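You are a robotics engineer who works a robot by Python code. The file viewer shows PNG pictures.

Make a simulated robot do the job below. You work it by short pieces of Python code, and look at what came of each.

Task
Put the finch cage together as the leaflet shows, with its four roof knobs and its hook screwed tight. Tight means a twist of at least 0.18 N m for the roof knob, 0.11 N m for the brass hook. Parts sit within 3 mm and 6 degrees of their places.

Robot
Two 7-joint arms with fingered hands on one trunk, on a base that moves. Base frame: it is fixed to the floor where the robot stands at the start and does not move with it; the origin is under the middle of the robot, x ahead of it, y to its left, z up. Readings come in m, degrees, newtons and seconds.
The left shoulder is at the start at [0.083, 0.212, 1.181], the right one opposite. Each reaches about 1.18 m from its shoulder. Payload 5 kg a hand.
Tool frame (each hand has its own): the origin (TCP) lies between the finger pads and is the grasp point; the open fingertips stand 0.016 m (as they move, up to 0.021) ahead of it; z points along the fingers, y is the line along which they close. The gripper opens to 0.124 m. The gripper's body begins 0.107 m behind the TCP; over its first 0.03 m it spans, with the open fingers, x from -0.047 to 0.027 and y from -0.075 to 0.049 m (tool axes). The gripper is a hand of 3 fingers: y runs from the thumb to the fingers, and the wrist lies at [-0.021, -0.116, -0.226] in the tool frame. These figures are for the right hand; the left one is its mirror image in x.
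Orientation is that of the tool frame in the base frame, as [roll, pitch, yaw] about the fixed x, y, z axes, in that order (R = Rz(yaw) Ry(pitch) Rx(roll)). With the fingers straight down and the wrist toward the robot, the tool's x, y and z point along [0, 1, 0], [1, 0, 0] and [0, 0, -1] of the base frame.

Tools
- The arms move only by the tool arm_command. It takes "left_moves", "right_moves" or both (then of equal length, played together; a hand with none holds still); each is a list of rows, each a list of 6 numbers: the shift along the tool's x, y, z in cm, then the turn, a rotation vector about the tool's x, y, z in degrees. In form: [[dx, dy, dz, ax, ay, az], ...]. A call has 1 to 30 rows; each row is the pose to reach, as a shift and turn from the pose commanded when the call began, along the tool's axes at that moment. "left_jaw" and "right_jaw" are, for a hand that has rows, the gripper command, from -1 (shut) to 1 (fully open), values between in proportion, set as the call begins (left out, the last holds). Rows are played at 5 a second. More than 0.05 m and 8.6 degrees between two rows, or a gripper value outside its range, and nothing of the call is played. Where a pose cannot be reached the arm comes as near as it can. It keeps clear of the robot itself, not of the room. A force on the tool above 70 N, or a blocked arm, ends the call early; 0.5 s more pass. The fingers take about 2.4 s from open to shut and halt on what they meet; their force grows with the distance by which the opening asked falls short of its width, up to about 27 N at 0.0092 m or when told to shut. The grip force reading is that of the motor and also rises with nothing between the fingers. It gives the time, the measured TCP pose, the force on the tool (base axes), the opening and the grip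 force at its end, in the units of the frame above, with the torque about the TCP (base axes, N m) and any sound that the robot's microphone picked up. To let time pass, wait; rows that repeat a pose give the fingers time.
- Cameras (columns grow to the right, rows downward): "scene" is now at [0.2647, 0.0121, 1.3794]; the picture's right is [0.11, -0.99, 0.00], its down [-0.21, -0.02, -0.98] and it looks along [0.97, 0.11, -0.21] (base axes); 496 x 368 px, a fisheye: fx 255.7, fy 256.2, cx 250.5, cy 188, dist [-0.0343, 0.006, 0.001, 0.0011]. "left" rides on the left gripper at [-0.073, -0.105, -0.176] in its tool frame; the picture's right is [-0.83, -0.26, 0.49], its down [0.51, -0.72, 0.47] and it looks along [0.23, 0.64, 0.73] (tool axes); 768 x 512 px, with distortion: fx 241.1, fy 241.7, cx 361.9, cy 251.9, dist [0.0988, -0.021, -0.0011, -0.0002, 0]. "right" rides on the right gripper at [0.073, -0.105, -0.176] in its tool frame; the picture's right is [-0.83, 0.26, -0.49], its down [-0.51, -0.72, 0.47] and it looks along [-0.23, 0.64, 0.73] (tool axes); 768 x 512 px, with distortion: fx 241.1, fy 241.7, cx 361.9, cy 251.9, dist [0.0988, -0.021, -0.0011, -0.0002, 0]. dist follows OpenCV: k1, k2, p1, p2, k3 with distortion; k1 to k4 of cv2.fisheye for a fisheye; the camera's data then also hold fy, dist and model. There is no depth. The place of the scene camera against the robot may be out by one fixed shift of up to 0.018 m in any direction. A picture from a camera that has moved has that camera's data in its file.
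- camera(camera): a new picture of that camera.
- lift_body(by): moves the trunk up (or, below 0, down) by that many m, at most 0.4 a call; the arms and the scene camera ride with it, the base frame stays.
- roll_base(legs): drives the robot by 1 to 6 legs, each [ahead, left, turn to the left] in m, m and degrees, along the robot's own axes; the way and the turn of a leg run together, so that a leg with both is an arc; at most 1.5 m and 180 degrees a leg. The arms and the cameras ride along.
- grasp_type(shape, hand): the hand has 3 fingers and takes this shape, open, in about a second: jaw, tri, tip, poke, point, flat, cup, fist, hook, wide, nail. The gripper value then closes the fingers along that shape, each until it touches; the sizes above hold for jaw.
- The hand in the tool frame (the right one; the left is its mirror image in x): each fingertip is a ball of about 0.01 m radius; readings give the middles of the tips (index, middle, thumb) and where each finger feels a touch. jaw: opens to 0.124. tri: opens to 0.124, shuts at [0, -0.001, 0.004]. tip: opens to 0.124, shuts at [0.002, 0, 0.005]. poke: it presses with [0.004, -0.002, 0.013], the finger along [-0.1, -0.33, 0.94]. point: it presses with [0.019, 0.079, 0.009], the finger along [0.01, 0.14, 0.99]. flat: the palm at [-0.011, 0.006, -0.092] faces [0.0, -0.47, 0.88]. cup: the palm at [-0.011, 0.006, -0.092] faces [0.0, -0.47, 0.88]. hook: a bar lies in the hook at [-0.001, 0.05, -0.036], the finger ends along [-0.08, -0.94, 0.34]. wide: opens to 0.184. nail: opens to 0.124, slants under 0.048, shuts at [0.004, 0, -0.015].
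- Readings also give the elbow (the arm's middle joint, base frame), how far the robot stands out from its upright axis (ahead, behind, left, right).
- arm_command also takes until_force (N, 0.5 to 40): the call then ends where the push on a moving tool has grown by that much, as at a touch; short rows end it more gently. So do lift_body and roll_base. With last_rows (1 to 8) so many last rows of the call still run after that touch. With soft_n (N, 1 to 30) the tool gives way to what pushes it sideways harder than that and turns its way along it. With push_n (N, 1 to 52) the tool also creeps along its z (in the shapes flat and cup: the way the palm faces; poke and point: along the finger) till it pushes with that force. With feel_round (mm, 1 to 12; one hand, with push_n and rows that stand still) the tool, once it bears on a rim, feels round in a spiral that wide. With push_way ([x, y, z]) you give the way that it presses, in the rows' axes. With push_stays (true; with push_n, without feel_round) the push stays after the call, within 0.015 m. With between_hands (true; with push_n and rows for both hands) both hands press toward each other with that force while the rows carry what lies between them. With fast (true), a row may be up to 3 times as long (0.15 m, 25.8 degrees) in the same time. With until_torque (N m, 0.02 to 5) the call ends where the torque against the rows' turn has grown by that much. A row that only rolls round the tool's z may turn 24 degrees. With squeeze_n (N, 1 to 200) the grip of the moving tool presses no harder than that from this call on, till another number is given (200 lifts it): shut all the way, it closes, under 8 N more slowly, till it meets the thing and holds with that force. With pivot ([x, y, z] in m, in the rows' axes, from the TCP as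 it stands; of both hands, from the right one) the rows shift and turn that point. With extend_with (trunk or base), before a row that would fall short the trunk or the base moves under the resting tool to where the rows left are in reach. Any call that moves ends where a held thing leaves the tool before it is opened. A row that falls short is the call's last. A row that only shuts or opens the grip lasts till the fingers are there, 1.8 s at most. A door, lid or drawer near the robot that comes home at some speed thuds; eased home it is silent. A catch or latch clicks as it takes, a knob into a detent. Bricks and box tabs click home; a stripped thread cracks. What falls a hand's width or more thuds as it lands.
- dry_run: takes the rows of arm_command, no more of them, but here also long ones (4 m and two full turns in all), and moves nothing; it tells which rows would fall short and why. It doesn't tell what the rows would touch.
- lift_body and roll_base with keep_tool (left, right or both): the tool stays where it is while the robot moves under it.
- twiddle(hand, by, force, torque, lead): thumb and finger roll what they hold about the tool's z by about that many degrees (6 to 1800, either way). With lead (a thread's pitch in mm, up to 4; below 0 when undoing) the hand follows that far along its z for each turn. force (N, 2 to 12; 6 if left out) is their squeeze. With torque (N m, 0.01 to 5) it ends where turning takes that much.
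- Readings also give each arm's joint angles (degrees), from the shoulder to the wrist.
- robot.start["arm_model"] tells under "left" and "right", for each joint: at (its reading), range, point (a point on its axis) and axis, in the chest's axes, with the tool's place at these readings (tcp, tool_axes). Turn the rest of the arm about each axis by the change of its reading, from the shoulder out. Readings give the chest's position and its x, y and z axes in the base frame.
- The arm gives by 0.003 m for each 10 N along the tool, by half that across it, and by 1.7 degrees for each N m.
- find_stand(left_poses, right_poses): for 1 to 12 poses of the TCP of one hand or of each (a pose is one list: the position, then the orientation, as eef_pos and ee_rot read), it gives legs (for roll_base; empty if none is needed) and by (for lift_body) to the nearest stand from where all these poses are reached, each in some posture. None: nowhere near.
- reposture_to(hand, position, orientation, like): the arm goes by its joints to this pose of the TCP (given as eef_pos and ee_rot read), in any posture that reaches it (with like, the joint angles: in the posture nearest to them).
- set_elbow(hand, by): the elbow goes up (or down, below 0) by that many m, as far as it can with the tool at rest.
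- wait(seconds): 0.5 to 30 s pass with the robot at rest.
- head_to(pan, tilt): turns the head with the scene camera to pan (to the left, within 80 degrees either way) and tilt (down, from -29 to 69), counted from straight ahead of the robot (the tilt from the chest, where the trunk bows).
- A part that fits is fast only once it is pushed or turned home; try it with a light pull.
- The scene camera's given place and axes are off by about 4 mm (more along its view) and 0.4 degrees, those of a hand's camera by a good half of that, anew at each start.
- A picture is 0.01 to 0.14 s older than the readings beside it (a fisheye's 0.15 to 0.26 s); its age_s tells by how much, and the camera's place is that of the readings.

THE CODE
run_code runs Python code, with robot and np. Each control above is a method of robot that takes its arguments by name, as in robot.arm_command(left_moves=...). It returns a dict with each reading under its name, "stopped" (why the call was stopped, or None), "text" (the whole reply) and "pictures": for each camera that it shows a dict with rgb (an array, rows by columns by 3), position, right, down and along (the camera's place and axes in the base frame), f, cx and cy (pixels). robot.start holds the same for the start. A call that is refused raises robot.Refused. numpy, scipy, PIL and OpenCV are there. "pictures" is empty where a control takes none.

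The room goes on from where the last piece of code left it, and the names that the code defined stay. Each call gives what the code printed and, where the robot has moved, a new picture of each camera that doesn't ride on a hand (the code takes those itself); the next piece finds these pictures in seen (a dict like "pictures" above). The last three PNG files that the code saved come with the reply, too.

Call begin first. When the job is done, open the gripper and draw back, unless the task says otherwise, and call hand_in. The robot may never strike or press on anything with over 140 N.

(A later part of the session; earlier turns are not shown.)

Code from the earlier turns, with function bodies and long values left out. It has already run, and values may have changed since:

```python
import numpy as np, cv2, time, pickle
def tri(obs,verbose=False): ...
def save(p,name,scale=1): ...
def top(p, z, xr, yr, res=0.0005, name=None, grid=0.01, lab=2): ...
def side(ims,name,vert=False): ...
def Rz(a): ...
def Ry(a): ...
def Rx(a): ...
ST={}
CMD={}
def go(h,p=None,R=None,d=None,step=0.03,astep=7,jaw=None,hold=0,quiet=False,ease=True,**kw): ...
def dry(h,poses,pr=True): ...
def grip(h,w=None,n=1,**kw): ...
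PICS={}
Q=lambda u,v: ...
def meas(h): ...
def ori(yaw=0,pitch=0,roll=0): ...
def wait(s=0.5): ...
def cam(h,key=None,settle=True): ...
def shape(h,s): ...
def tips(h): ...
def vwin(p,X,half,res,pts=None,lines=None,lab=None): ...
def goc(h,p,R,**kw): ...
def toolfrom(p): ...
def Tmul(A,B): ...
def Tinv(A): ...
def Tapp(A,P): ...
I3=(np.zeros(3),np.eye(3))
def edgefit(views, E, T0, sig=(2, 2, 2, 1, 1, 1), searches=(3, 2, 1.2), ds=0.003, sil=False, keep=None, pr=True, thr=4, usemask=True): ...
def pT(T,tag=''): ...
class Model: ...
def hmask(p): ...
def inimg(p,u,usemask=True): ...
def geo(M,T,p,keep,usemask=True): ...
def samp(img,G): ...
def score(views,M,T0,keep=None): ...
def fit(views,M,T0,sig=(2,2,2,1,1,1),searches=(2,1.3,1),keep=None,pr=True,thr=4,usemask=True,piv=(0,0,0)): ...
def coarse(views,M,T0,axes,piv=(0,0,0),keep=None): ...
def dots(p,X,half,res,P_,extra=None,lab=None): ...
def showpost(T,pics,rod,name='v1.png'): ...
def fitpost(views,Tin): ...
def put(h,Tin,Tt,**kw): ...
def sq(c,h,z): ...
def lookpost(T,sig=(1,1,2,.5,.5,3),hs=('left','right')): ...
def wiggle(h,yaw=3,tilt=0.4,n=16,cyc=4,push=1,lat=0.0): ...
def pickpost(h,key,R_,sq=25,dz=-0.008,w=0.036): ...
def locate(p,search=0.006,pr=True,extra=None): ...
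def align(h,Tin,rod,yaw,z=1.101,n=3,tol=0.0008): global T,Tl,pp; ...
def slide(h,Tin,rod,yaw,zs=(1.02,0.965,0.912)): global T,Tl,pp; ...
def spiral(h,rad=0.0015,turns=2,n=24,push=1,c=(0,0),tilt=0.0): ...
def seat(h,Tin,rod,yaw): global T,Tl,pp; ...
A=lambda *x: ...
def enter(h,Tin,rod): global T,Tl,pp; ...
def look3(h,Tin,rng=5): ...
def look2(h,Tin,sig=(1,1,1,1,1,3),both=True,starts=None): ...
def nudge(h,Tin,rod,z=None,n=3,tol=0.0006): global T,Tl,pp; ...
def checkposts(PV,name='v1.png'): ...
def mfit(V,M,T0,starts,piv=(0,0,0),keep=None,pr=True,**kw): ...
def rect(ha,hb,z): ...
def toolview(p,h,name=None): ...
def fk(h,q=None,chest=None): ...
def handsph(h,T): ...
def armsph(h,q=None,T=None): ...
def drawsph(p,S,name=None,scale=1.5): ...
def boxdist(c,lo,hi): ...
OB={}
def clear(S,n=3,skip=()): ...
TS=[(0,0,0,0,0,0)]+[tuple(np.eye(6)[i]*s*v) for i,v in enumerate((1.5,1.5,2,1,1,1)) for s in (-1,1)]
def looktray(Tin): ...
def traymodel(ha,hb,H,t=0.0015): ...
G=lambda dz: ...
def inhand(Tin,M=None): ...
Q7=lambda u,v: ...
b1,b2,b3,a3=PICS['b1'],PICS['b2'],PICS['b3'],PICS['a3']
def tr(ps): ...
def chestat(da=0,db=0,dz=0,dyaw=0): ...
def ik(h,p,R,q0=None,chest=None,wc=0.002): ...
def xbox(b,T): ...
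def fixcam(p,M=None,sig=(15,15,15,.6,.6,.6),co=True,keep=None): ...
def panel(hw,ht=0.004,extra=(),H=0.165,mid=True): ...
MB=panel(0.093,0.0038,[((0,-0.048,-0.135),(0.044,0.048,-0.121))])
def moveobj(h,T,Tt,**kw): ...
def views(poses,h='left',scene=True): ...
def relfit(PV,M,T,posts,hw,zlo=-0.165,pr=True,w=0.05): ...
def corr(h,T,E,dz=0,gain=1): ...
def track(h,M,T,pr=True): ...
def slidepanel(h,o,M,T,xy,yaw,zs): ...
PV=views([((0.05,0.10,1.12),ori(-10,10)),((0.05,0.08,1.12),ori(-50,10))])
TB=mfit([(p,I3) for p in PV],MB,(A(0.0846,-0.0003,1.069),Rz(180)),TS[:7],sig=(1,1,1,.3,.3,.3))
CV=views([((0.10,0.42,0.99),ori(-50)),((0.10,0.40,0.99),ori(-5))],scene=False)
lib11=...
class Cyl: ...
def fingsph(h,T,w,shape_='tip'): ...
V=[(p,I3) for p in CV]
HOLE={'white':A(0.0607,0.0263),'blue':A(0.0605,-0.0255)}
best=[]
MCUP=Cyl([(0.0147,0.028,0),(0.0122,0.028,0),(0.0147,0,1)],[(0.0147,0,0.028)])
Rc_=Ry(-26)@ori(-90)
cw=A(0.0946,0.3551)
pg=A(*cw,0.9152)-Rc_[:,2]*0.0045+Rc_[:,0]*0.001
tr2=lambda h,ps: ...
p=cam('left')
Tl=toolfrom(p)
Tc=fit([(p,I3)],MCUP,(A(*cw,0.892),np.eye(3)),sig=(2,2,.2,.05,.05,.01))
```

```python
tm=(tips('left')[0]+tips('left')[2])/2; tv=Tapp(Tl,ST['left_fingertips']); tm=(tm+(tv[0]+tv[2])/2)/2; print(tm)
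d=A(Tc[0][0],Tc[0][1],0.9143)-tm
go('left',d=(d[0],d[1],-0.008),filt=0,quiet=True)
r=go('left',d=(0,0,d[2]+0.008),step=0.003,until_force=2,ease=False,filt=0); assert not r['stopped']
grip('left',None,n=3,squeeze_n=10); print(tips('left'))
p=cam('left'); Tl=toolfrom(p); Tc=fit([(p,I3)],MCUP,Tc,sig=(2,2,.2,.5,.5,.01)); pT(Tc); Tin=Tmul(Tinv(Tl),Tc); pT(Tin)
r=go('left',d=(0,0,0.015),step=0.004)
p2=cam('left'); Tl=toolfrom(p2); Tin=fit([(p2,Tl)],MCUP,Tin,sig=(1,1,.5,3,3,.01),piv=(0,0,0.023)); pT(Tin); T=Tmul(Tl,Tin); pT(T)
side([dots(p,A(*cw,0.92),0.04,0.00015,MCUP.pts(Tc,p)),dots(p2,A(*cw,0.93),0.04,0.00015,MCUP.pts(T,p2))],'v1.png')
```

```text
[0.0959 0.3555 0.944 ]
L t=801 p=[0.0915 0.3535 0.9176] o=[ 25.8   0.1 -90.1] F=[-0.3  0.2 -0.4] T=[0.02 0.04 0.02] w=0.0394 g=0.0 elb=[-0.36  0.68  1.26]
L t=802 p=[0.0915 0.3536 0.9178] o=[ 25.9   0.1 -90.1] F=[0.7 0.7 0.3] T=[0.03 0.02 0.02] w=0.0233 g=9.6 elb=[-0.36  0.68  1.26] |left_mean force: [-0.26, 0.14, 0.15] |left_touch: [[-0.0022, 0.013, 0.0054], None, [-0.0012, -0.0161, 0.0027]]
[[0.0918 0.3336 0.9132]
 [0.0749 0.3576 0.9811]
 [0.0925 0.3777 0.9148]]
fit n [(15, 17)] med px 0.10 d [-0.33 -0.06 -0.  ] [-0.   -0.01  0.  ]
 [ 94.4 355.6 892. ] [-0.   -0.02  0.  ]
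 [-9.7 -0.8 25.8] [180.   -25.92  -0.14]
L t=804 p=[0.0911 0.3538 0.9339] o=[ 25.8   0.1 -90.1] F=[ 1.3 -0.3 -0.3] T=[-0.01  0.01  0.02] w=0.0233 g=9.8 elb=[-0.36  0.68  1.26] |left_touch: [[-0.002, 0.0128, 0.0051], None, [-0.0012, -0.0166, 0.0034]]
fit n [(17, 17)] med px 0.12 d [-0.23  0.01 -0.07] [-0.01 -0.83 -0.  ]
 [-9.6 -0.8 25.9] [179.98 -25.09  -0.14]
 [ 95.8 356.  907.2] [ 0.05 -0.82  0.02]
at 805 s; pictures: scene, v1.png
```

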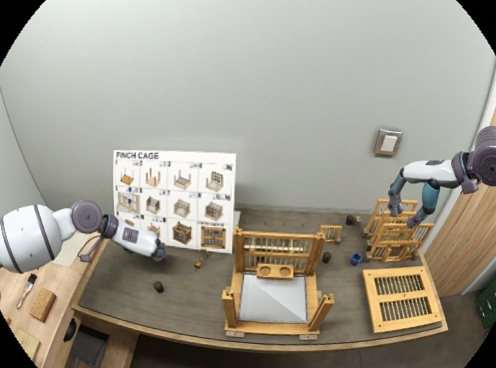

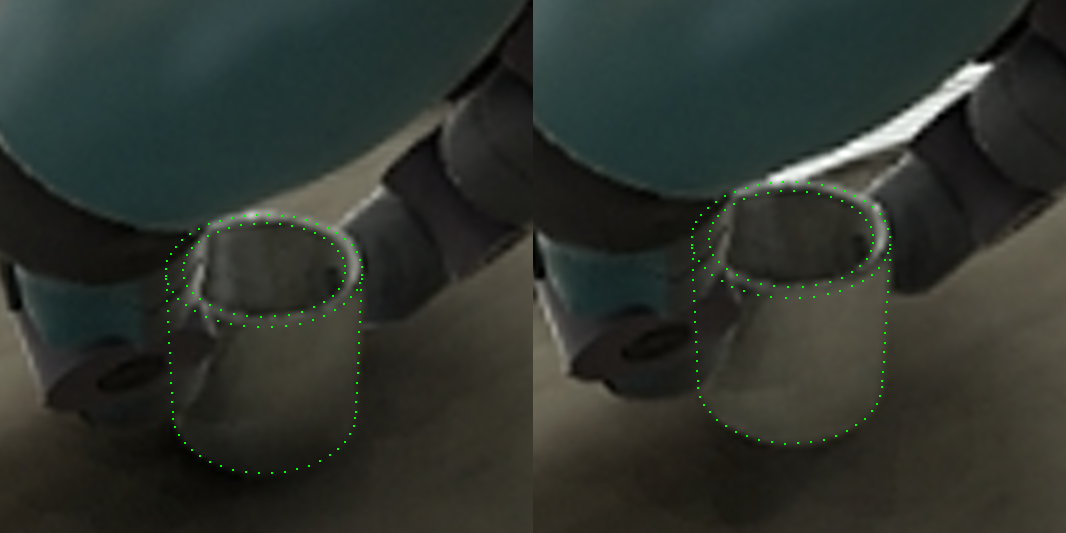

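```python
grip('left',None,squeeze_n=5)
ims=[]
for i in range(3):
    p2=cam('left'); Tl=toolfrom(p2); Tin=fit([(p2,Tl)],MCUP,Tin,sig=(1,1,.5,3,3,.01),piv=(0,0,0.023),usemask=False,pr=False); pT(Tin,str(ST['time'])); print(ST['left_gripper_width'],ST['left_grip_force'],ST.get('left_touch'))
    ims.append(dots(p2,A(*cw,0.93),0.035,0.00015,MCUP.pts(Tmul(Tl,Tin),p2)))
    if i<2: wait(3)
side(ims,'v1.png')
```

```text
L t=806 p=[0.0911 0.3537 0.9339] o=[ 25.8   0.1 -90.1] F=[ 0.4 -0.1  0.1] T=[ 0.01 -0.03  0.  ] w=0.0228 g=5.6 elb=[-0.36  0.68  1.26] |left_mean force: [-0.06, -0.02, 0.08] |left_touch: [[-0.0015, 0.0135, 0.0056], None, [-0.0017, -0.016, 0.0028]]
806.1 [-10.   -0.9  24.5] [179.43 -25.39  -0.14]
0.0232 5.1 [[-0.0021, 0.0137, 0.0043], None, [-0.0012, -0.0168, 0.0046]]
809.6 [-9.7 -1.6 23.8] [-179.85  -25.02   -0.14]
0.0245 5.6 [[-0.0016, 0.0128, 0.0049], None, [-0.0008, -0.0165, 0.003]]
813.1 [-10.   -1.7  23.7] [-179.41  -24.76   -0.14]
0.0223 5.3 [[-0.0014, 0.0143, 0.0057], None, [-0.001, -0.0152, 0.0036]]
at 813 s; pictures: scene, v1.png
```

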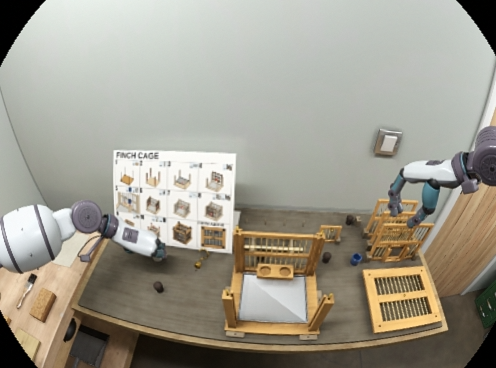

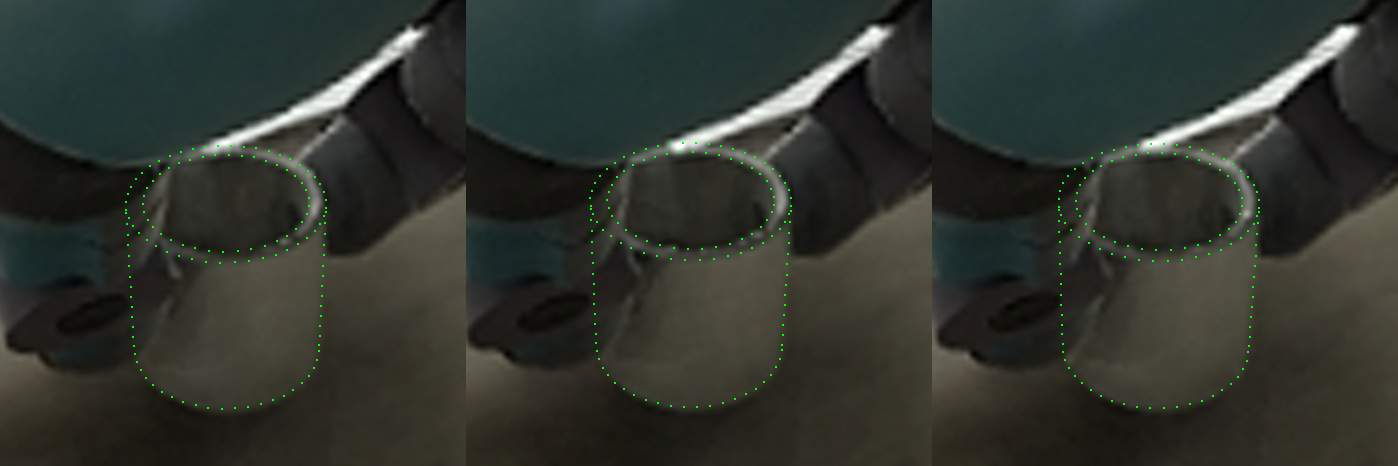

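```python
Tin=(A(-0.0097,-0.001,0.025),Tin[1]); CMD['left']=Tl
go('right',(0.02,-0.22,1.12),ori(80,20),quiet=True); go('right',(0.02,-0.165,1.04),ori(85,25),quiet=True); print(clear(armsph('right')+fingsph('right',meas('right'),0.026,'tri')))
r=go('left',(0.04,0.33,1.135),Rc_,step=0.022,quiet=True); assert not r['stopped']
r=go('left',(0.035,0.026,1.135),Rc_,step=0.025,quiet=True); assert not r['stopped']
def clr(h,w,sh='tip',skip=('shelf',)): 
    T_=meas(h); return clear(armsph(h,T=T_)+fingsph(h,T_,w,sh),skip=skip)
r=go('left',(0.045,0.026,1.03),Rc_,step=0.015); print(clr('left',0.028))
r=put('left',Tin,(A(*HOLE['white'],0.957),np.eye(3)),step=0.005,until_force=3,ease=False); print(clr('left',0.028))
MH=Cyl([(0.0155,0,0)],[])
def lookcup(h,Tin,hole):
    o='right' if h=='left' else 'left'
    a=locate(cam(h),pr=False); b=locate(cam(o,None,False),pr=False); Tl=toolfrom(a)
    Tin=mfit([(a,Tl),(b,Tl)],MCUP,Tin,TS[:7],sig=(1,1,1,3,3,.01),piv=(0,0,0.023),usemask=False,pr=False); T=Tmul(Tl,Tin); pT(T,'cup')
    Th=fit([(a,I3),(b,I3)],MH,(A(*hole,0.9478),np.eye(3)),sig=(1,1,.2,.01,.01,.01),usemask=False,pr=False); pT(Th,'hole')
    side([dots(q_,A(*hole,0.96),0.04,0.00013,np.vstack([MCUP.pts(T,q_),MH.pts(Th,q_)])) for q_ in (a,b)],'v1.png'); return Tl,Tin,T,Th
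Tl,Tin,T,Th=lookcup('left',Tin,HOLE['white'])
```

```text
[(0.032, 47, 'postBR'), (0.032, 48, 'postBR'), (0.033, 49, 'postBR')]
L t=826 p=[0.0461 0.0256 1.0288] o=[ 26.2  -0.3 -90.1] F=[ 0.  -0.7 -0.8] T=[ 0.04 -0.01  0.01] w=0.0242 g=4.9 elb=[-0.17  0.55  1.15] |left_touch: [[-0.0027, 0.0125, 0.0047], None, [-0.0002, -0.0164, 0.0026]]
[(0.018, 46, 'back'), (0.02, 47, 'back'), (0.021, 48, 'back')]
L t=829 p=[0.0605 0.025  0.9828] o=[ 24.4  -0.5 -90.1] F=[ 1.1 -0.9 -0.9] T=[-0.02 -0.04 -0.03] w=0.0241 g=5.5 elb=[-0.18  0.55  1.14] |left_touch: [[-0.0021, 0.0136, 0.0055], None, [-0.0008, -0.0157, 0.0044]]
[(0.003, 46, 'back'), (0.004, 47, 'back'), (0.006, 48, 'back')]
cup [ 60.5  27.  955.7] [-0.12  2.71  0.08]
hole [ 60.3  27.3 947.8] [-0. -0.  0.]
at 829 s; pictures: scene, v1.png
```

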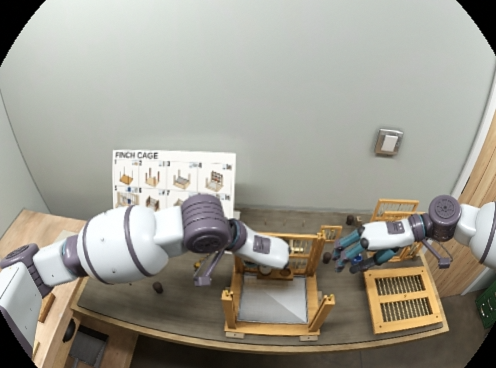

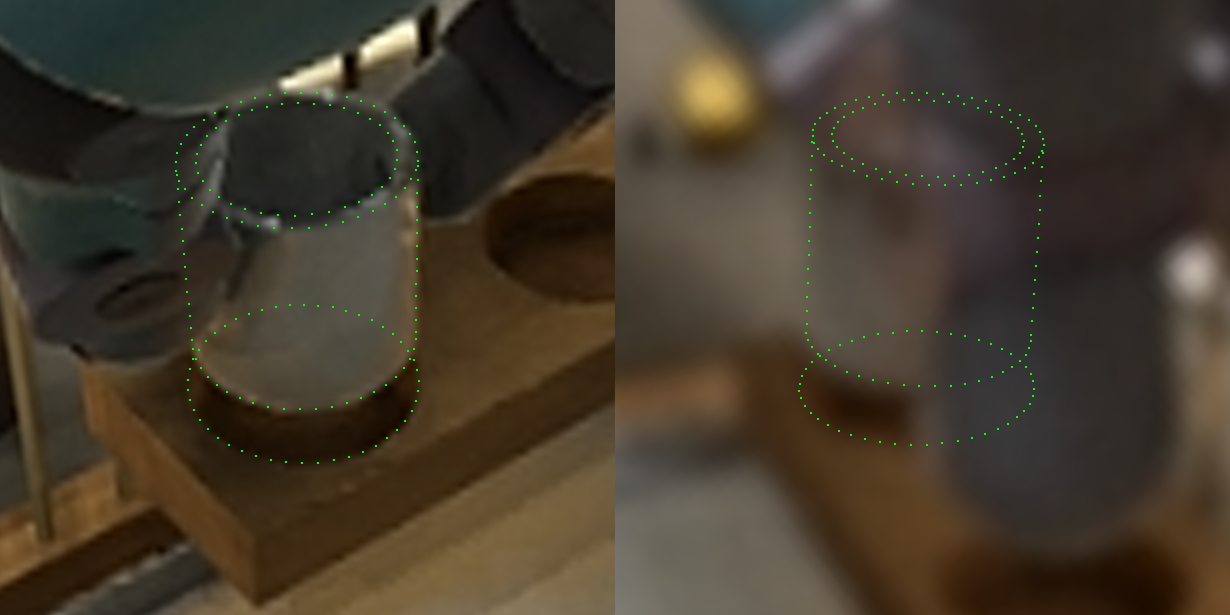

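```python
def lookcup(h,Tin,hole,both=False):
    o='right' if h=='left' else 'left'
    P_=[locate(cam(h),pr=False)]+([locate(cam(o,None,False),pr=False)] if both else []); Tl=toolfrom(P_[0])
    Tin=mfit([(a,Tl) for a in P_],MCUP,Tin,TS[:7],sig=(.7,.7,.4,3,3,.01),piv=(0,0,0.023),usemask=False,pr=False,keep=lambda X:X[:,2]+Tmul(Tl,Tin)[0][2]>0.947); T=Tmul(Tl,Tin); pT(T,'cup')
    Th=fit([(a,I3) for a in P_],MH,(A(*hole,0.9478),np.eye(3)),sig=(1,1,.2,.01,.01,.01),usemask=False,pr=False,keep=lambda X:X[:,0]<0.004); pT(Th,'hole')
    side([dots(q_,A(*hole,0.96),0.04,0.00013,np.vstack([MCUP.pts(T,q_),MH.pts(Th,q_)])) for q_ in P_],'v1.png'); return Tl,Tin,T,Th
CMD['left']=Tl
go('left',R=Ry(-1.5)@Tl[1],d=(-0.0008,0.0002,-0.002),filt=0,quiet=True)
r=go('left',d=(0,0,-0.019),step=0.001,until_force=1.5,ease=False,filt=0); print(clr('left',0.028))
Tl,Tin,T,Th=lookcup('left',Tin,HOLE['white'])
```

```text
L t=834 p=[0.0585 0.0244 0.9673] o=[ 26.1  -0.7 -90.2] F=[-0.2  0.8  1.2] T=[-0.01  0.   -0.02] w=0.0229 g=4.9 elb=[-0.19  0.55  1.13] STOP:stopped in row 16 (left hand): the force on the tool changed by as much as was asked; the commanded pose now lies on the row's line, as far along as the tool got |left_touch: [[-0.0025, 0.0145, 0.0056], None, [-0.0012, -0.0154, 0.0043]] |stopped in row 16 (left hand): the force on the tool changed by as much as was asked; the commanded pose now lies on the row's line, as far along as the tool got
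[(0.006, 46, 'back'), (0.007, 47, 'back'), (0.009, 48, 'back')]
cup [ 60.7  25.5 939.5] [-1.75  0.65  0.1 ]
hole [ 60.1  27.  947.8] [-0.  0. -0.]
at 834 s; pictures: scene, v1.png
```

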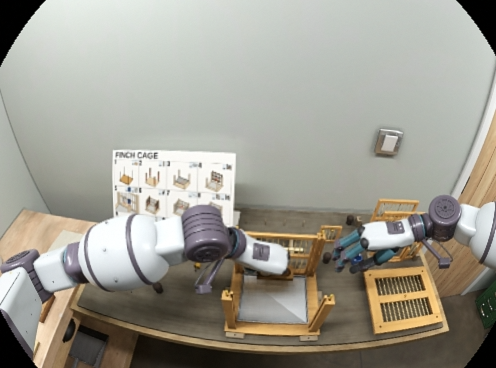

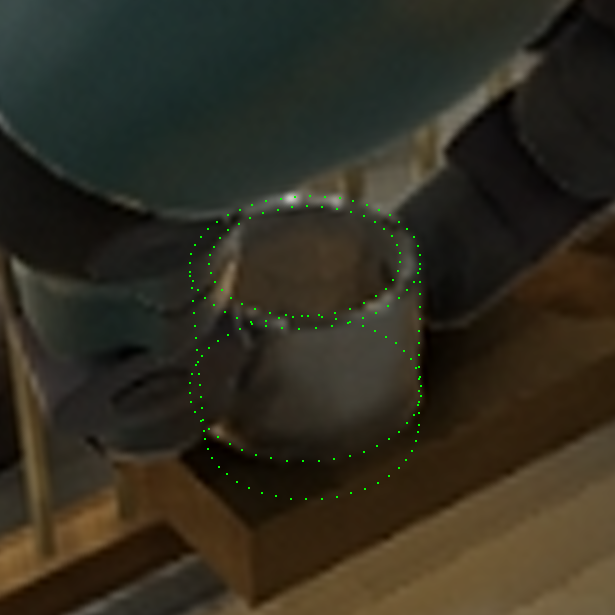

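```python
grip('left',0.038,n=3)
r=go('left',d=(-0.008,0,0.03),step=0.005,until_force=3,ease=False,quiet=True)
go('left',(0.035,0.026,1.135),Rc_,step=0.015,quiet=True)
go('right',(0.02,-0.22,1.12),ori(80,20),quiet=True)
PV=views([((0.05,0.08,1.12),ori(-50,10)),((0.05,0.10,1.12),ori(-10,10))],scene=False)
MCR=Cyl([(0.0147,0.028,0),(0.0122,0.028,0)],[(0.0147,0.011,0.028)])
Tc=mfit([(p,I3) for p in PV],MCR,(A(*HOLE['white'],0.938),np.eye(3)),TS[:7],sig=(1,1,2,2,2,.01),piv=(0,0,0.028)); pT(Tc,'white')
side([dots(p,A(*HOLE['white'],0.955),0.035,0.00013,MCR.pts(Tc,p)) for p in PV],'v1.png')
cb=tri([(b1,Q7(977,746)),(b2,Q7(948,632)),(b3,Q7(769,530))],True)
Tb_=fit([(p,I3) for p in (b1,b2,b3)],MCUP,(A(cb[0],cb[1],0.892),np.eye(3)),sig=(2,2,2,.05,.05,.01)); pT(Tb_)
side([dots(p,Tb_[0]+[0,0,0.015],0.045,0.0002,MCUP.pts(Tb_,p)) for p in (b1,b2,b3)],'v2.png')
```

```text
L t=836 p=[0.0585 0.0244 0.9673] o=[ 26.1  -0.7 -90.2] F=[-0.4 -0.7  0.3] T=[0.   0.02 0.01] w=0.0356 g=0.1 elb=[-0.19  0.55  1.13] |left_mean force: [-0.01, -0.17, 0.09]
score 22.93 fit n [(99, 100), (98, 100)] med px 0.23 d [-0.03  0.    0.05] [-0.31 -0.39  0.  ]
white [ 62.7  25.7 940.4] [-1.48 -4.51  0.05]
[ 0.1346 -0.2534  0.9166] [[0.6, 0.6], [-0.7, -0.3], [-0.1, 0.1]]
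fit n [(118, 127), (124, 131), (132, 133)] med px 0.31 d [-0.02  0.42 -0.2 ] [-0. -0. -0.]
 [ 134.6 -252.9  891.8] [-0. -0. -0.]
at 848 s; pictures: scene, v1.png, v2.png
```

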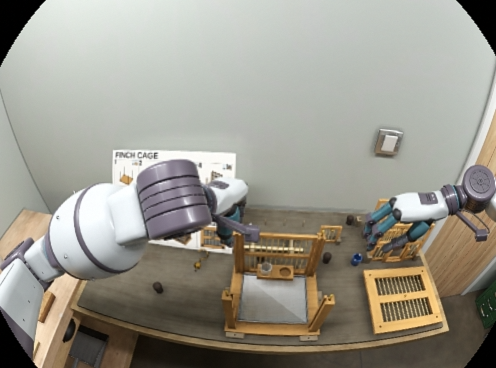

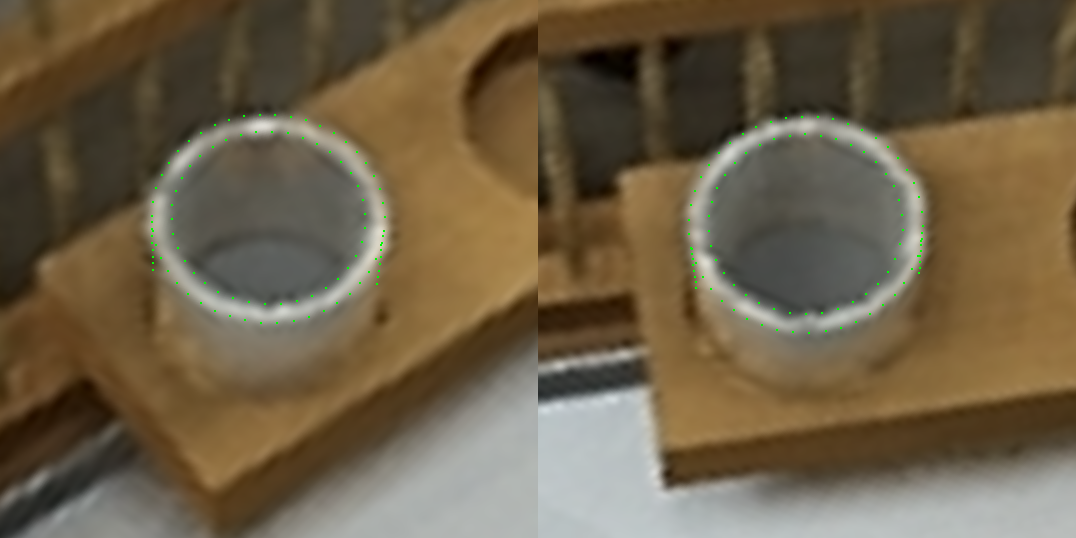

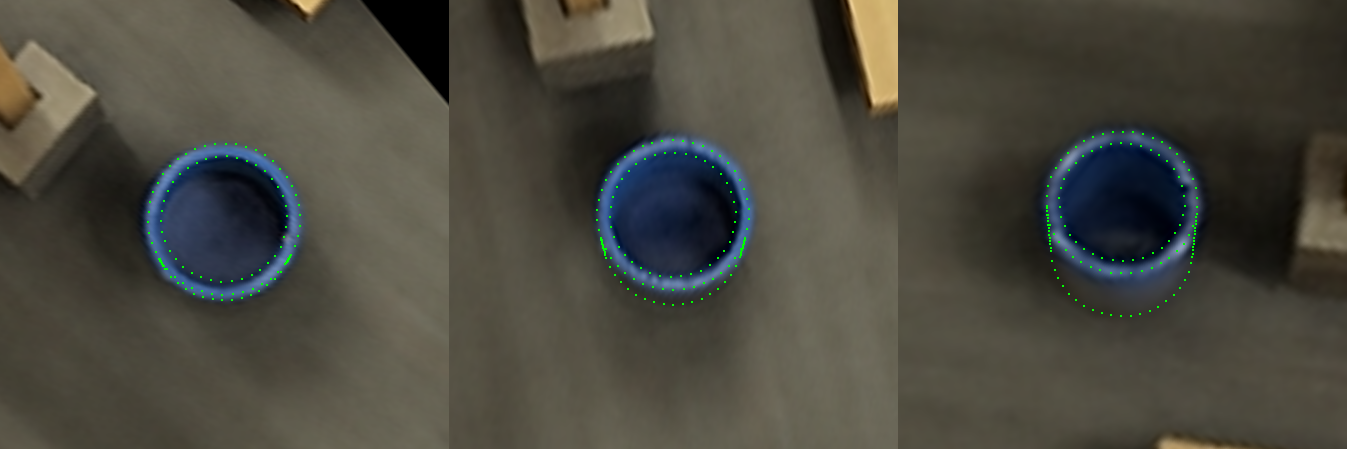

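```python
MF=Cyl([(0.0155,0,3)],[])
for z0 in (0.938,0.940):
    Tf=fit([(p,I3) for p in PV],MF,(A(*HOLE['blue'],z0),np.eye(3)),sig=(.1,.1,2,.01,.01,.01),thr=2); pT(Tf,'floor')
a2=PICS['a2']; a1=PICS['a1']
KN={}
KN['k1']=tri([(a1,Q(691,403)),(a2,Q(704,554)),(a3,Q(591,626))],True)
KN['k2']=tri([(a2,Q(957,456)),(a3,Q(801,538)),(b1,Q7(815,773)),(b2,Q7(907,787))],True)
KN['k3']=tri([(a2,Q(908,258)),(a3,Q(787,334)),(b1,Q7(817,490)),(b2,Q7(712,529))],True)
side([top(b1,0.907,(0.08,0.33),(-0.33,-0.12),0.0004),top(b2,0.907,(0.08,0.33),(-0.33,-0.12),0.0004)],'v1.png')
```

```text
fit n [(20, 20), (20, 20)] med px 0.11 d [-0.    0.   -0.95] [ 0. -0. -0.]
floor [ 60.5 -25.5 937. ] [ 0. -0. -0.]
fit n [(20, 20), (20, 20)] med px 0.11 d [-0.01  0.   -2.95] [ 0. -0. -0.]
floor [ 60.5 -25.5 937.1] [ 0. -0. -0.]
[0.1417 0.0415 0.9107] [[-0.3, 0.1], [0.9, 0.3], [-0.4, -0.5]]
[ 0.1424 -0.1583  0.9111] [[-1.3, -0.8], [-0.1, 0.2], [0.8, 1.6], [-0.4, -0.8]]
[ 0.3105 -0.267   0.9099] [[0.4, -0.1], [-0.3, 0.2], [0.8, 0.4], [-0.9, -0.0]]
at 848 s; pictures: v1.png
```

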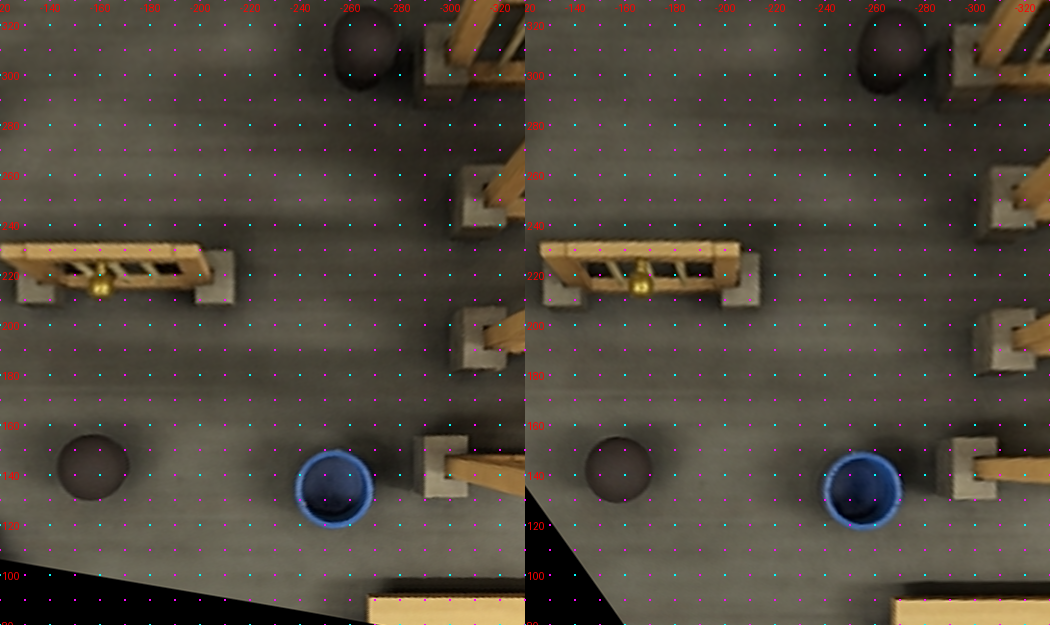

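```python
import inspect
import io
pl=cam('left'); pr_=cam('right',None,False); ps=cam('scene',None,False)
save(pl,'l.png',1.5); save(pr_,'r.png',1.5); save(ps,'s.png',2)
print(meas('left'),meas('right'))
print(OB.keys()); print(OB)
```

```text
(array([0.0495, 0.1002, 1.1201]), array([[ 0.174 ,  0.9701,  0.1693],
       [ 0.9847, -0.1714, -0.0299],
       [ 0.    ,  0.1719, -0.9851]])) (array([ 0.0198, -0.2191,  1.12  ]), array([[-0.985 ,  0.16  ,  0.064 ],
       [ 0.1723,  0.9254,  0.3377],
       [-0.0052,  0.3437, -0.9391]]))
dict_keys(['postFL', 'rodFL', 'postFR', 'rodFR', 'postBL', 'rodBL', 'postBR', 'rodBR', 'wall', 'table', 'switch', 'rack', 'leaf0', 'leaf1', 'leaf2', 'leaf3', 'leaf4', 'leaf5', 'leaf6', 'leaf7', 'leaf8', 'back', 'shelf'])
{'postFL': ((np.float64(-0.095), np.float64(0.09000000000000001), 0.9), (np.float64(-0.07500000000000001), np.float64(0.11), 1.071)), 'rodFL': ((np.float64(-0.08800000000000001), np.float64(0.097), 1.07), (np.float64(-0.082), np.float64(0.10300000000000001), 1.093)), 'postFR': ((np.float64(-0.095), np.float64(-0.11), 0.9), (np.float64(-0.07500000000000001), np.float64(-0.09000000000000001), 1.071)), 'rodFR': ((np.float64(-0.08800000000000001), np.float64(-0.10300000000000001), 1.07), (np.float64(-0.082), np.float64(-0.097), 1.093)), 'postBL': ((np.float64(0.07500000000000001), np.float64(0.09000000000000001), 0.9), (np.float64(0.095), np.float64(0.11), 1.071)), 'rodBL': ((np.float64(0.082), np.float64(0.097), 1.07), (np.float64(0.08800000000000001), np.float64(0.10300000000000001), 1.093)), 'postBR': ((np.float64(0.07500000000000001), np.float64(-0.11), 0.9), (np.float64(0.095), np.float64(-0.09000000000000001), 1.071)), 'rodBR': ((np.float64(0.082), np.float64(-0.10300000000000001), 1.07), (np.float64(0.08800000000000001), np.float64(-0.097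), 1.093)), 'wall': ((0.378, -2, 0), (1, 2, 3)), 'table': ((-0.15, -0.53, 0), (0.378, 0.59, 0.892)), 'switch': ((0.36, -0.4, 1.14), (0.38, -0.305, 1.24)), 'rack': ((0.13, -0.49, 0.89), (0.265, -0.295, 1.058)), 'leaf0': ((0.152, 0.125, 0.89), (0.378, 0.56, 0.9267)), 'leaf1': ((0.1687, 0.125, 0.89), (0.378, 0.56, 0.9554)), 'leaf2': ((0.1854, 0.125, 0.89), (0.378, 0.56, 0.9841)), 'leaf3': ((0.2021, 0.125, 0.89), (0.378, 0.56, 1.0128)), 'leaf4': ((0.2188, 0.125, 0.89), (0.378, 0.56, 1.0415)), 'leaf5': ((0.2355, 0.125, 0.89), (0.378, 0.56, 1.0702)), 'leaf6': ((0.2522, 0.125, 0.89), (0.378, 0.56, 1.0989)), 'leaf7': ((0.26890000000000003, 0.125, 0.89), (0.378, 0.56, 1.1276)), 'leaf8': ((0.28559999999999997, 0.125, 0.89), (0.378, 0.56, 1.1562999999999999)), 'back': ((0.081, -0.094, 0.9), (0.089, 0.094, 1.069)), 'shelf': ((0.04, -0.049, 0.934), (0.085, 0.048, 0.948))}
at 848 s; pictures: scene, l.png, r.png, s.png
```

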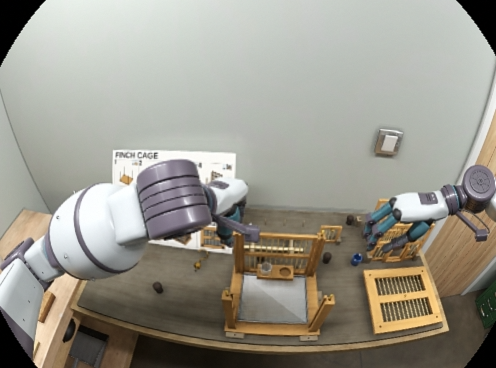

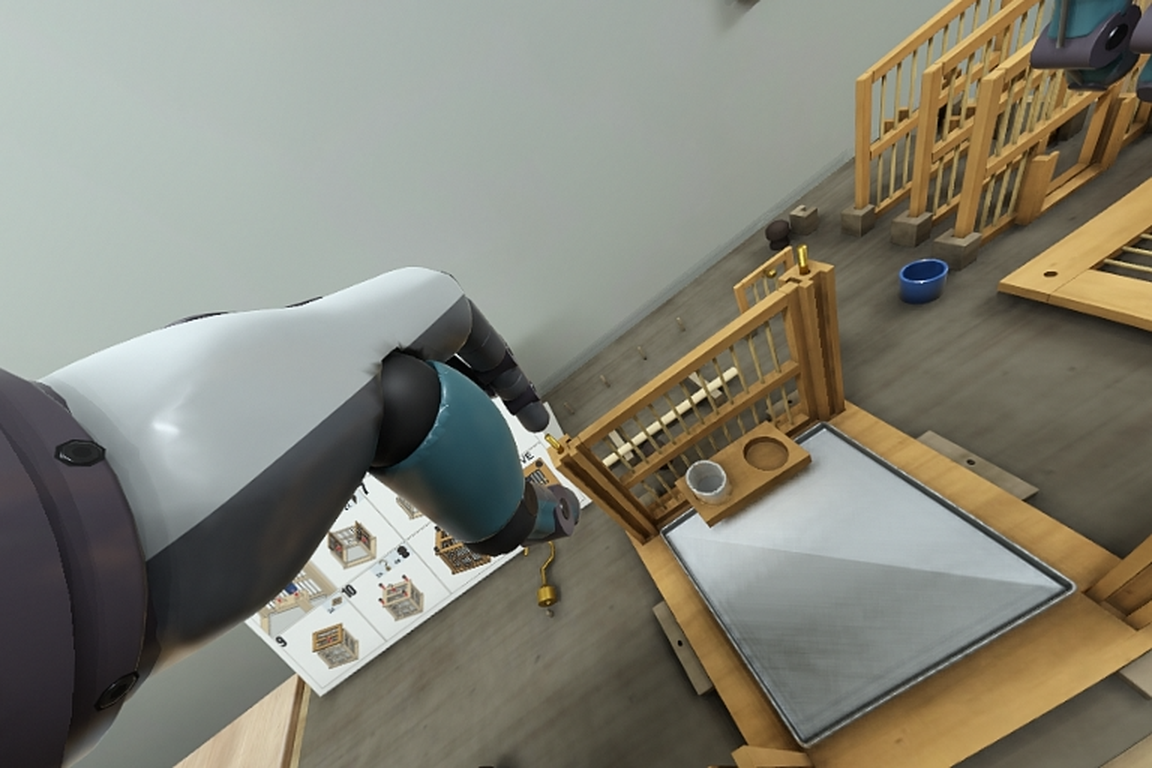

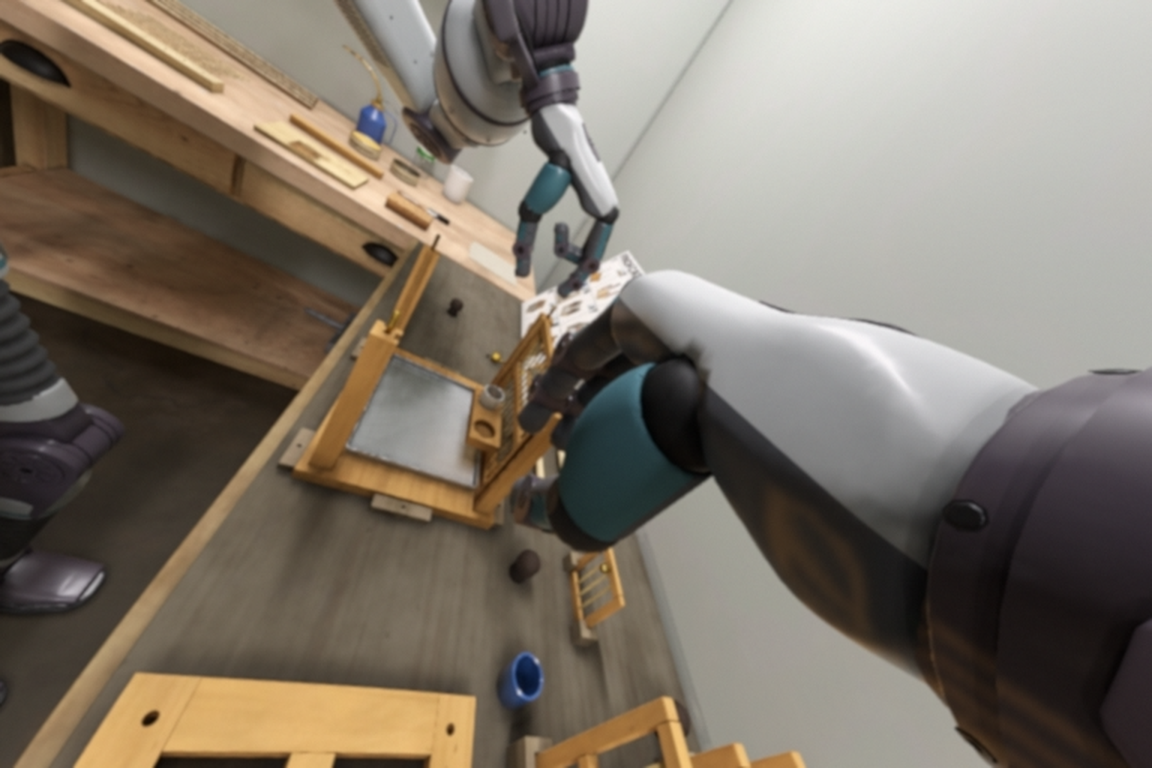

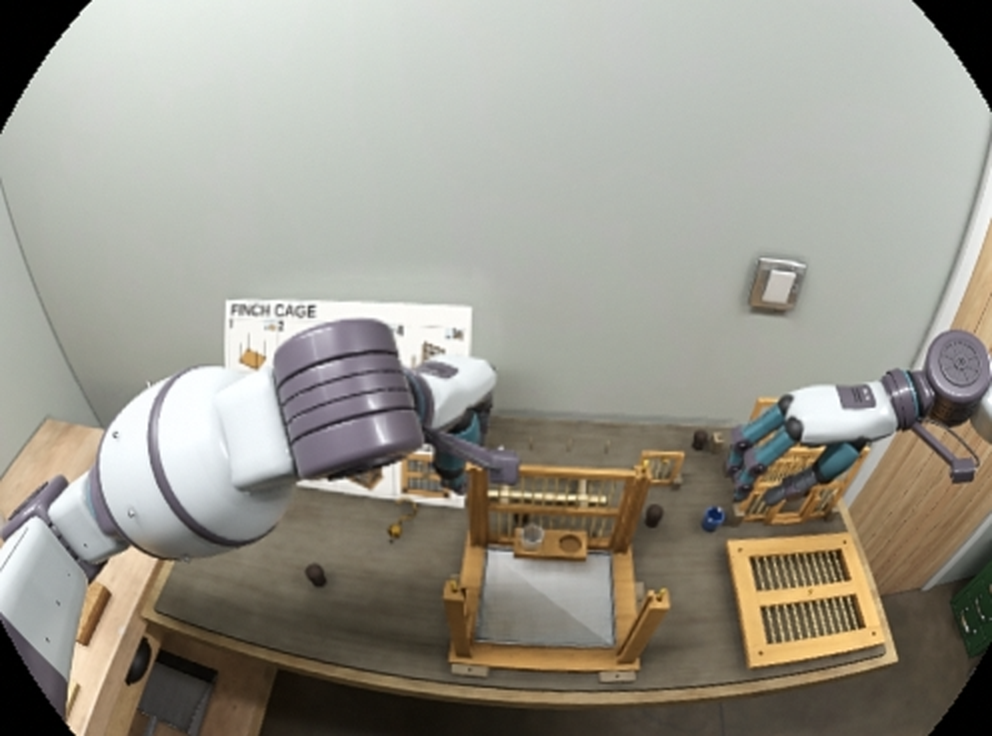

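```python
OB['roof']=((-0.118,-0.505,0.89),(0.094,-0.266,0.913))
OB['door']=((0.205,-0.235,0.89),(0.235,-0.14,0.975))
OB['k2']=((0.129,-0.171,0.89),(0.156,-0.145,0.925))
OB['block']=((0.13,-0.31,0.89),(0.157,-0.286,0.908))
BC=A(0.1346,-0.253,0.920)
for yw in (-30,-45,-60,-75,-90):
  for t in (-28,):
    R_=Rz(yw)@Ry(t)@ori(90)
    # ball centres at tool z=+0.005
    p_=BC+[0,0,-0.0055]-R_@A(0.002,0,0.005)
    q=ik('right',p_,R_)
    print(yw,t,np.round(p_,4), q if not isinstance(q,tuple) else [np.round(x,3) for x in q])
    print('   ',clear(fingsph('right',(p_,R_),0.042,'tip'),4))
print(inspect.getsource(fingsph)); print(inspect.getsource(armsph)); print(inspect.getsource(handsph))
```

```text
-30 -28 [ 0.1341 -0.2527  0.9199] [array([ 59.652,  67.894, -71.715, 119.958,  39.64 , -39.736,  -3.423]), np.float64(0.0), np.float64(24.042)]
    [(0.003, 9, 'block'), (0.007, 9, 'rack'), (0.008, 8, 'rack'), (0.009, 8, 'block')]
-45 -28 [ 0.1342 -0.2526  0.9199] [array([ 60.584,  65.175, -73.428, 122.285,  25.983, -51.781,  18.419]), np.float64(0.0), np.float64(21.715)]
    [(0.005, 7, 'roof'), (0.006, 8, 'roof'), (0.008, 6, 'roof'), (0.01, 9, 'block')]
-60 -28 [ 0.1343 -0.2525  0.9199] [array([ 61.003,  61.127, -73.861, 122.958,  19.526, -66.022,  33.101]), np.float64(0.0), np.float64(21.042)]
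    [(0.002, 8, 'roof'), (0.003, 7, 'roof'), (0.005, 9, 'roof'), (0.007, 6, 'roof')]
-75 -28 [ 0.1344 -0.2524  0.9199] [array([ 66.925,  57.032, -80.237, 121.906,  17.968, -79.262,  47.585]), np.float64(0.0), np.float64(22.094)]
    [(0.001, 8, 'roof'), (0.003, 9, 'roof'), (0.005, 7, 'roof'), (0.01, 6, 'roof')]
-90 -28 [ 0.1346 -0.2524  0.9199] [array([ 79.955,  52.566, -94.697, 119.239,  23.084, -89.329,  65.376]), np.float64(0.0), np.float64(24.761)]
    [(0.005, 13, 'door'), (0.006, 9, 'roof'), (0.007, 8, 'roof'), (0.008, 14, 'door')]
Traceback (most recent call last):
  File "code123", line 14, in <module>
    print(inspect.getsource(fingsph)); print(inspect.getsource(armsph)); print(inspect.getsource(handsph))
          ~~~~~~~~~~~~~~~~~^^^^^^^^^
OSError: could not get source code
at 848 s; pictures: none, as the robot has not moved
```

```python
RP=Rz(-40)@Ry(-28)@ori(90)
pk=BC+[0,0,-0.0055]-RP@A(0.002,0,0.005)
for dz in (0.2,0.1,0.05,0.02,0):
    T_=(pk+[0,0,dz],RP); q=ik('right',*T_)
    print(dz,np.round(q[0]),clear(armsph('right',q[0],T_)+fingsph('right',T_,0.042,'tip'),4))
RPL=Ry(-28)@ori(90)
pp=A(*HOLE['blue'],0.968-0.0055)-RPL@A(0.002,0,0.005)
for dz in (0.16,0.1,0.05,0.02,0):
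    T_=(pp+[0,0,dz],RPL); q=ik('right',*T_)
    print(dz,np.round(q[0]),clear(armsph('right',q[0],T_)+fingsph('right',T_,0.030,'tip'),4,skip=('shelf',)))
shape('right','tip'); grip('right',0.044,2)
tr2('right',[(pk+[0,0,0.2],RP),(pk+[0,0,0.05],RP),(pk,RP)])
```

```text
0.2 [ 79.  70. -68. 130.  53. -61.   5.] [(0.052, 32, 'rack'), (0.057, 31, 'rack'), (0.063, 30, 'rack'), (0.069, 29, 'rack')]
0.1 [ 67.  69. -69. 127.  41. -54.   8.] [(0.012, 32, 'rack'), (0.014, 31, 'rack'), (0.016, 30, 'rack'), (0.019, 29, 'rack')]
0.05 [ 66.  68. -73. 125.  35. -50.  11.] [(0.012, 32, 'rack'), (0.014, 31, 'rack'), (0.016, 30, 'rack'), (0.019, 29, 'rack')]
0.02 [ 61.  67. -71. 123.  32. -49.  11.] [(0.012, 32, 'rack'), (0.014, 31, 'rack'), (0.016, 30, 'rack'), (0.019, 29, 'rack')]
0 [ 63.  67. -76. 122.  29. -47.  14.] [(0.007, 30, 'roof'), (0.008, 29, 'roof'), (0.008, 31, 'roof'), (0.008, 32, 'block')]
0.16 [ 85.  53. -74. 133.  67. -56. -18.] [(0.047, 42, 'back'), (0.048, 32, 'back'), (0.049, 41, 'back'), (0.05, 31, 'rodBR')]
0.1 [ 73.  52. -70. 132.  60. -56. -21.] [(0.009, 32, 'back'), (0.009, 42, 'back'), (0.01, 40, 'back'), (0.01, 41, 'back')]
0.05 [ 72.  53. -76. 130.  55. -51. -20.] [(0.006, 46, 'back'), (0.007, 47, 'back'), (0.009, 32, 'back'), (0.009, 42, 'back')]
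0.02 [ 68.  52. -75. 129.  52. -50. -21.] [(0.006, 46, 'back'), (0.007, 47, 'back'), (0.009, 32, 'back'), (0.009, 42, 'back')]
0 [ 66.  52. -75. 128.  51. -49. -22.] [(0.006, 46, 'back'), (0.007, 47, 'back'), (0.009, 32, 'back'), (0.009, 42, 'back')]
R t=849 p=[ 0.0198 -0.2191  1.12  ] o=[ -0.3 -20.1  80.2] F=[-0.8  0.2  0.3] T=[-0.03  0.01  0.  ] w=0.1212 g=0.1 elb=[-0.34 -0.66  1.36]
R t=851 p=[ 0.0198 -0.2191  1.1199] o=[ -0.3 -20.1  80.2] F=[-0.2 -0.8 -0.2] T=[-0.02  0.02  0.01] w=0.0447 g=0.0 elb=[-0.34 -0.66  1.36] |right_mean force: [-0.05, -0.02, -0.07]
every row is in reach
at 851 s; pictures: scene
```

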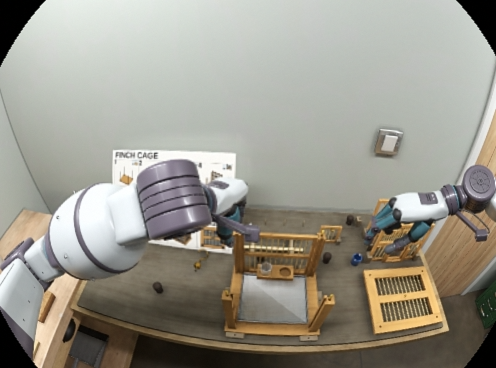

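```python
go('left',d=[0.0,0.04,0.0],quiet=True)
go('right',pk+[0,0,0.2],RP,quiet=True)
go('right',pk+[0,0,0.045],RP,step=0.02,until_force=5)
pr_=locate(cam('right')); pl=locate(cam('left',None,False))
print(tips('right'))
Tl=toolfrom(pr_); pT(Tl,'tool'); pT(meas('right'),'meas')
Tc=mfit([(pr_,I3),(pl,I3)],MCUP,(A(0.1346,-0.253,0.892),np.eye(3)),TS[:7],sig=(2,2,.3,.01,.01,.01),usemask=False)
pT(Tc,'cup')
side([dots(q_,A(0.1346,-0.253,0.92),0.06,0.0002,MCUP.pts(Tc,q_)) for q_ in (pr_,pl)],'v1.png')
```

```text
R t=861 p=[ 0.1344 -0.2539  0.9655] o=[-27.8   0.3  49.8] F=[-0.2 -0.1  0.3] T=[-0.03 -0.01  0.02] w=0.0448 g=0.0 elb=[-0.24 -0.63  1.33]
loc right [('s2', 1.5), ('s4', 0.1), ('h1', 0.0)] [-0.5 -0.1  0.8] [ 0.14 -0.04 -0.09]
loc left [('s2', 0.9), ('s3', 0.1), ('s4', 0.1), ('h1', 0.0)] [-0.   1.1 -0.9] [-0.09  0.13  0.06]
[[ 0.1549 -0.2309  0.9602]
 [ 0.1215 -0.2465  1.021 ]
 [ 0.114  -0.2806  0.9624]]
tool [ 134.3 -252.2  963.2] [-179.75   27.86  140.11]
meas [ 134.3 -253.8  965.2] [-179.7    27.8   139.98]
score 12.99 fit n [(130, 134), (132, 134)] med px 0.33 d [-0.01  0.01 -0.05] [-0. -0. -0.]
cup [ 133.6 -252.7  892.2] [-0. -0. -0.]
at 862 s; pictures: scene, v1.png
```

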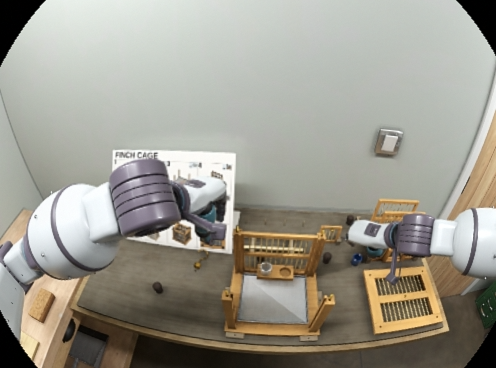

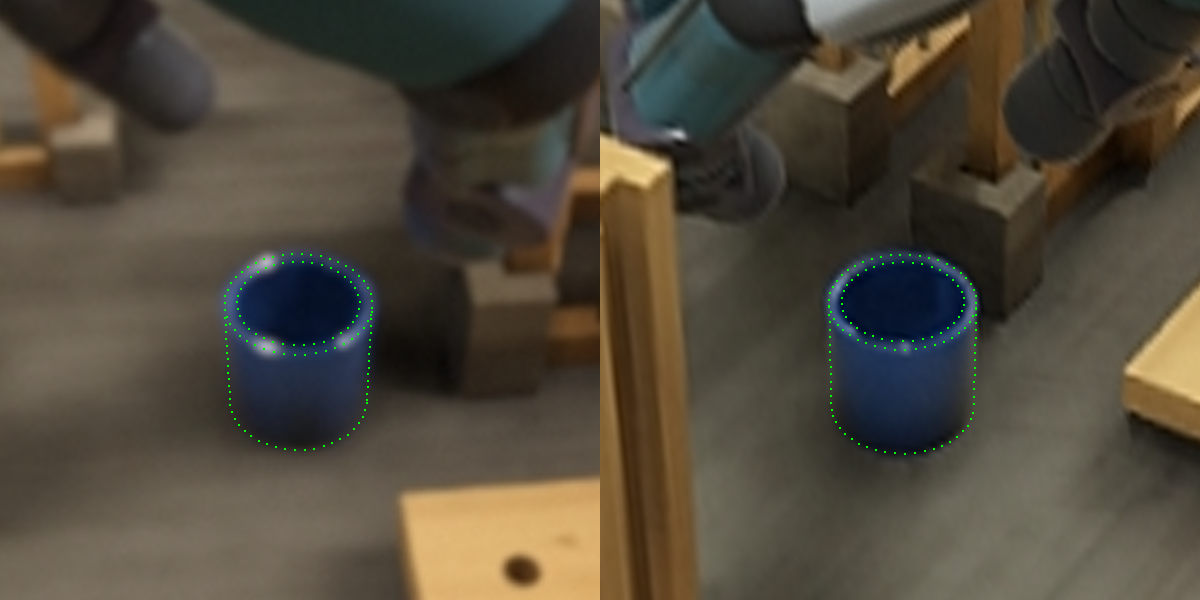

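```python
tp=tips('right'); m=meas('right'); loc=(tp-m[0])@m[1]; print(np.round(loc,4))
mid=(loc[0]+loc[2])/2
CMD['right']=Tl
tgt=A(0.1336,-0.2527,0.9147)-RP@mid
go('right',tgt+[0,0,0.015],RP,step=0.01,quiet=True)
go('right',tgt,RP,step=0.003,until_force=2,filt=0)
pr_=locate(cam('right')); pl=locate(cam('left',None,False))
Tl=toolfrom(pr_); pT(Tl,'tool'); pT(meas('right'),'meas'); print(Tapp(Tl,mid), tgt)
side([dots(q_,A(0.1346,-0.253,0.92),0.06,0.0002,MCUP.pts(Tc,q_)) for q_ in (pr_,pl)],'v1.png')
```

```text
[[ 0.0014  0.0308  0.0048]
 [-0.0132 -0.0029 -0.0561]
 [-0.0002 -0.0336  0.0034]]
R t=865 p=[ 0.1326 -0.2526  0.9198] o=[-28.3  -0.1  49.9] F=[-1.  -0.4  0.4] T=[-0.02 -0.01  0.02] w=0.0448 g=0.1 elb=[-0.23 -0.62  1.31]
loc right [('s2', 1.5), ('s4', 0.1), ('h1', 0.1)] [-0.9 -0.9  0.5] [ 0.46 -0.04  0.04]
loc left [('s2', 0.9), ('s3', 0.1), ('s4', 0.1), ('h1', 0.0)] [-0.   0.9 -1. ] [-0.11  0.11  0.07]
tool [ 133.3 -250.6  919.1] [179.53  28.14 140.01]
meas [ 132.6 -252.5  919.9] [179.9   28.3  139.88]
[ 0.1335 -0.2526  0.9152] [ 0.1334 -0.2507  0.9186]
at 866 s; pictures: scene, v1.png
```

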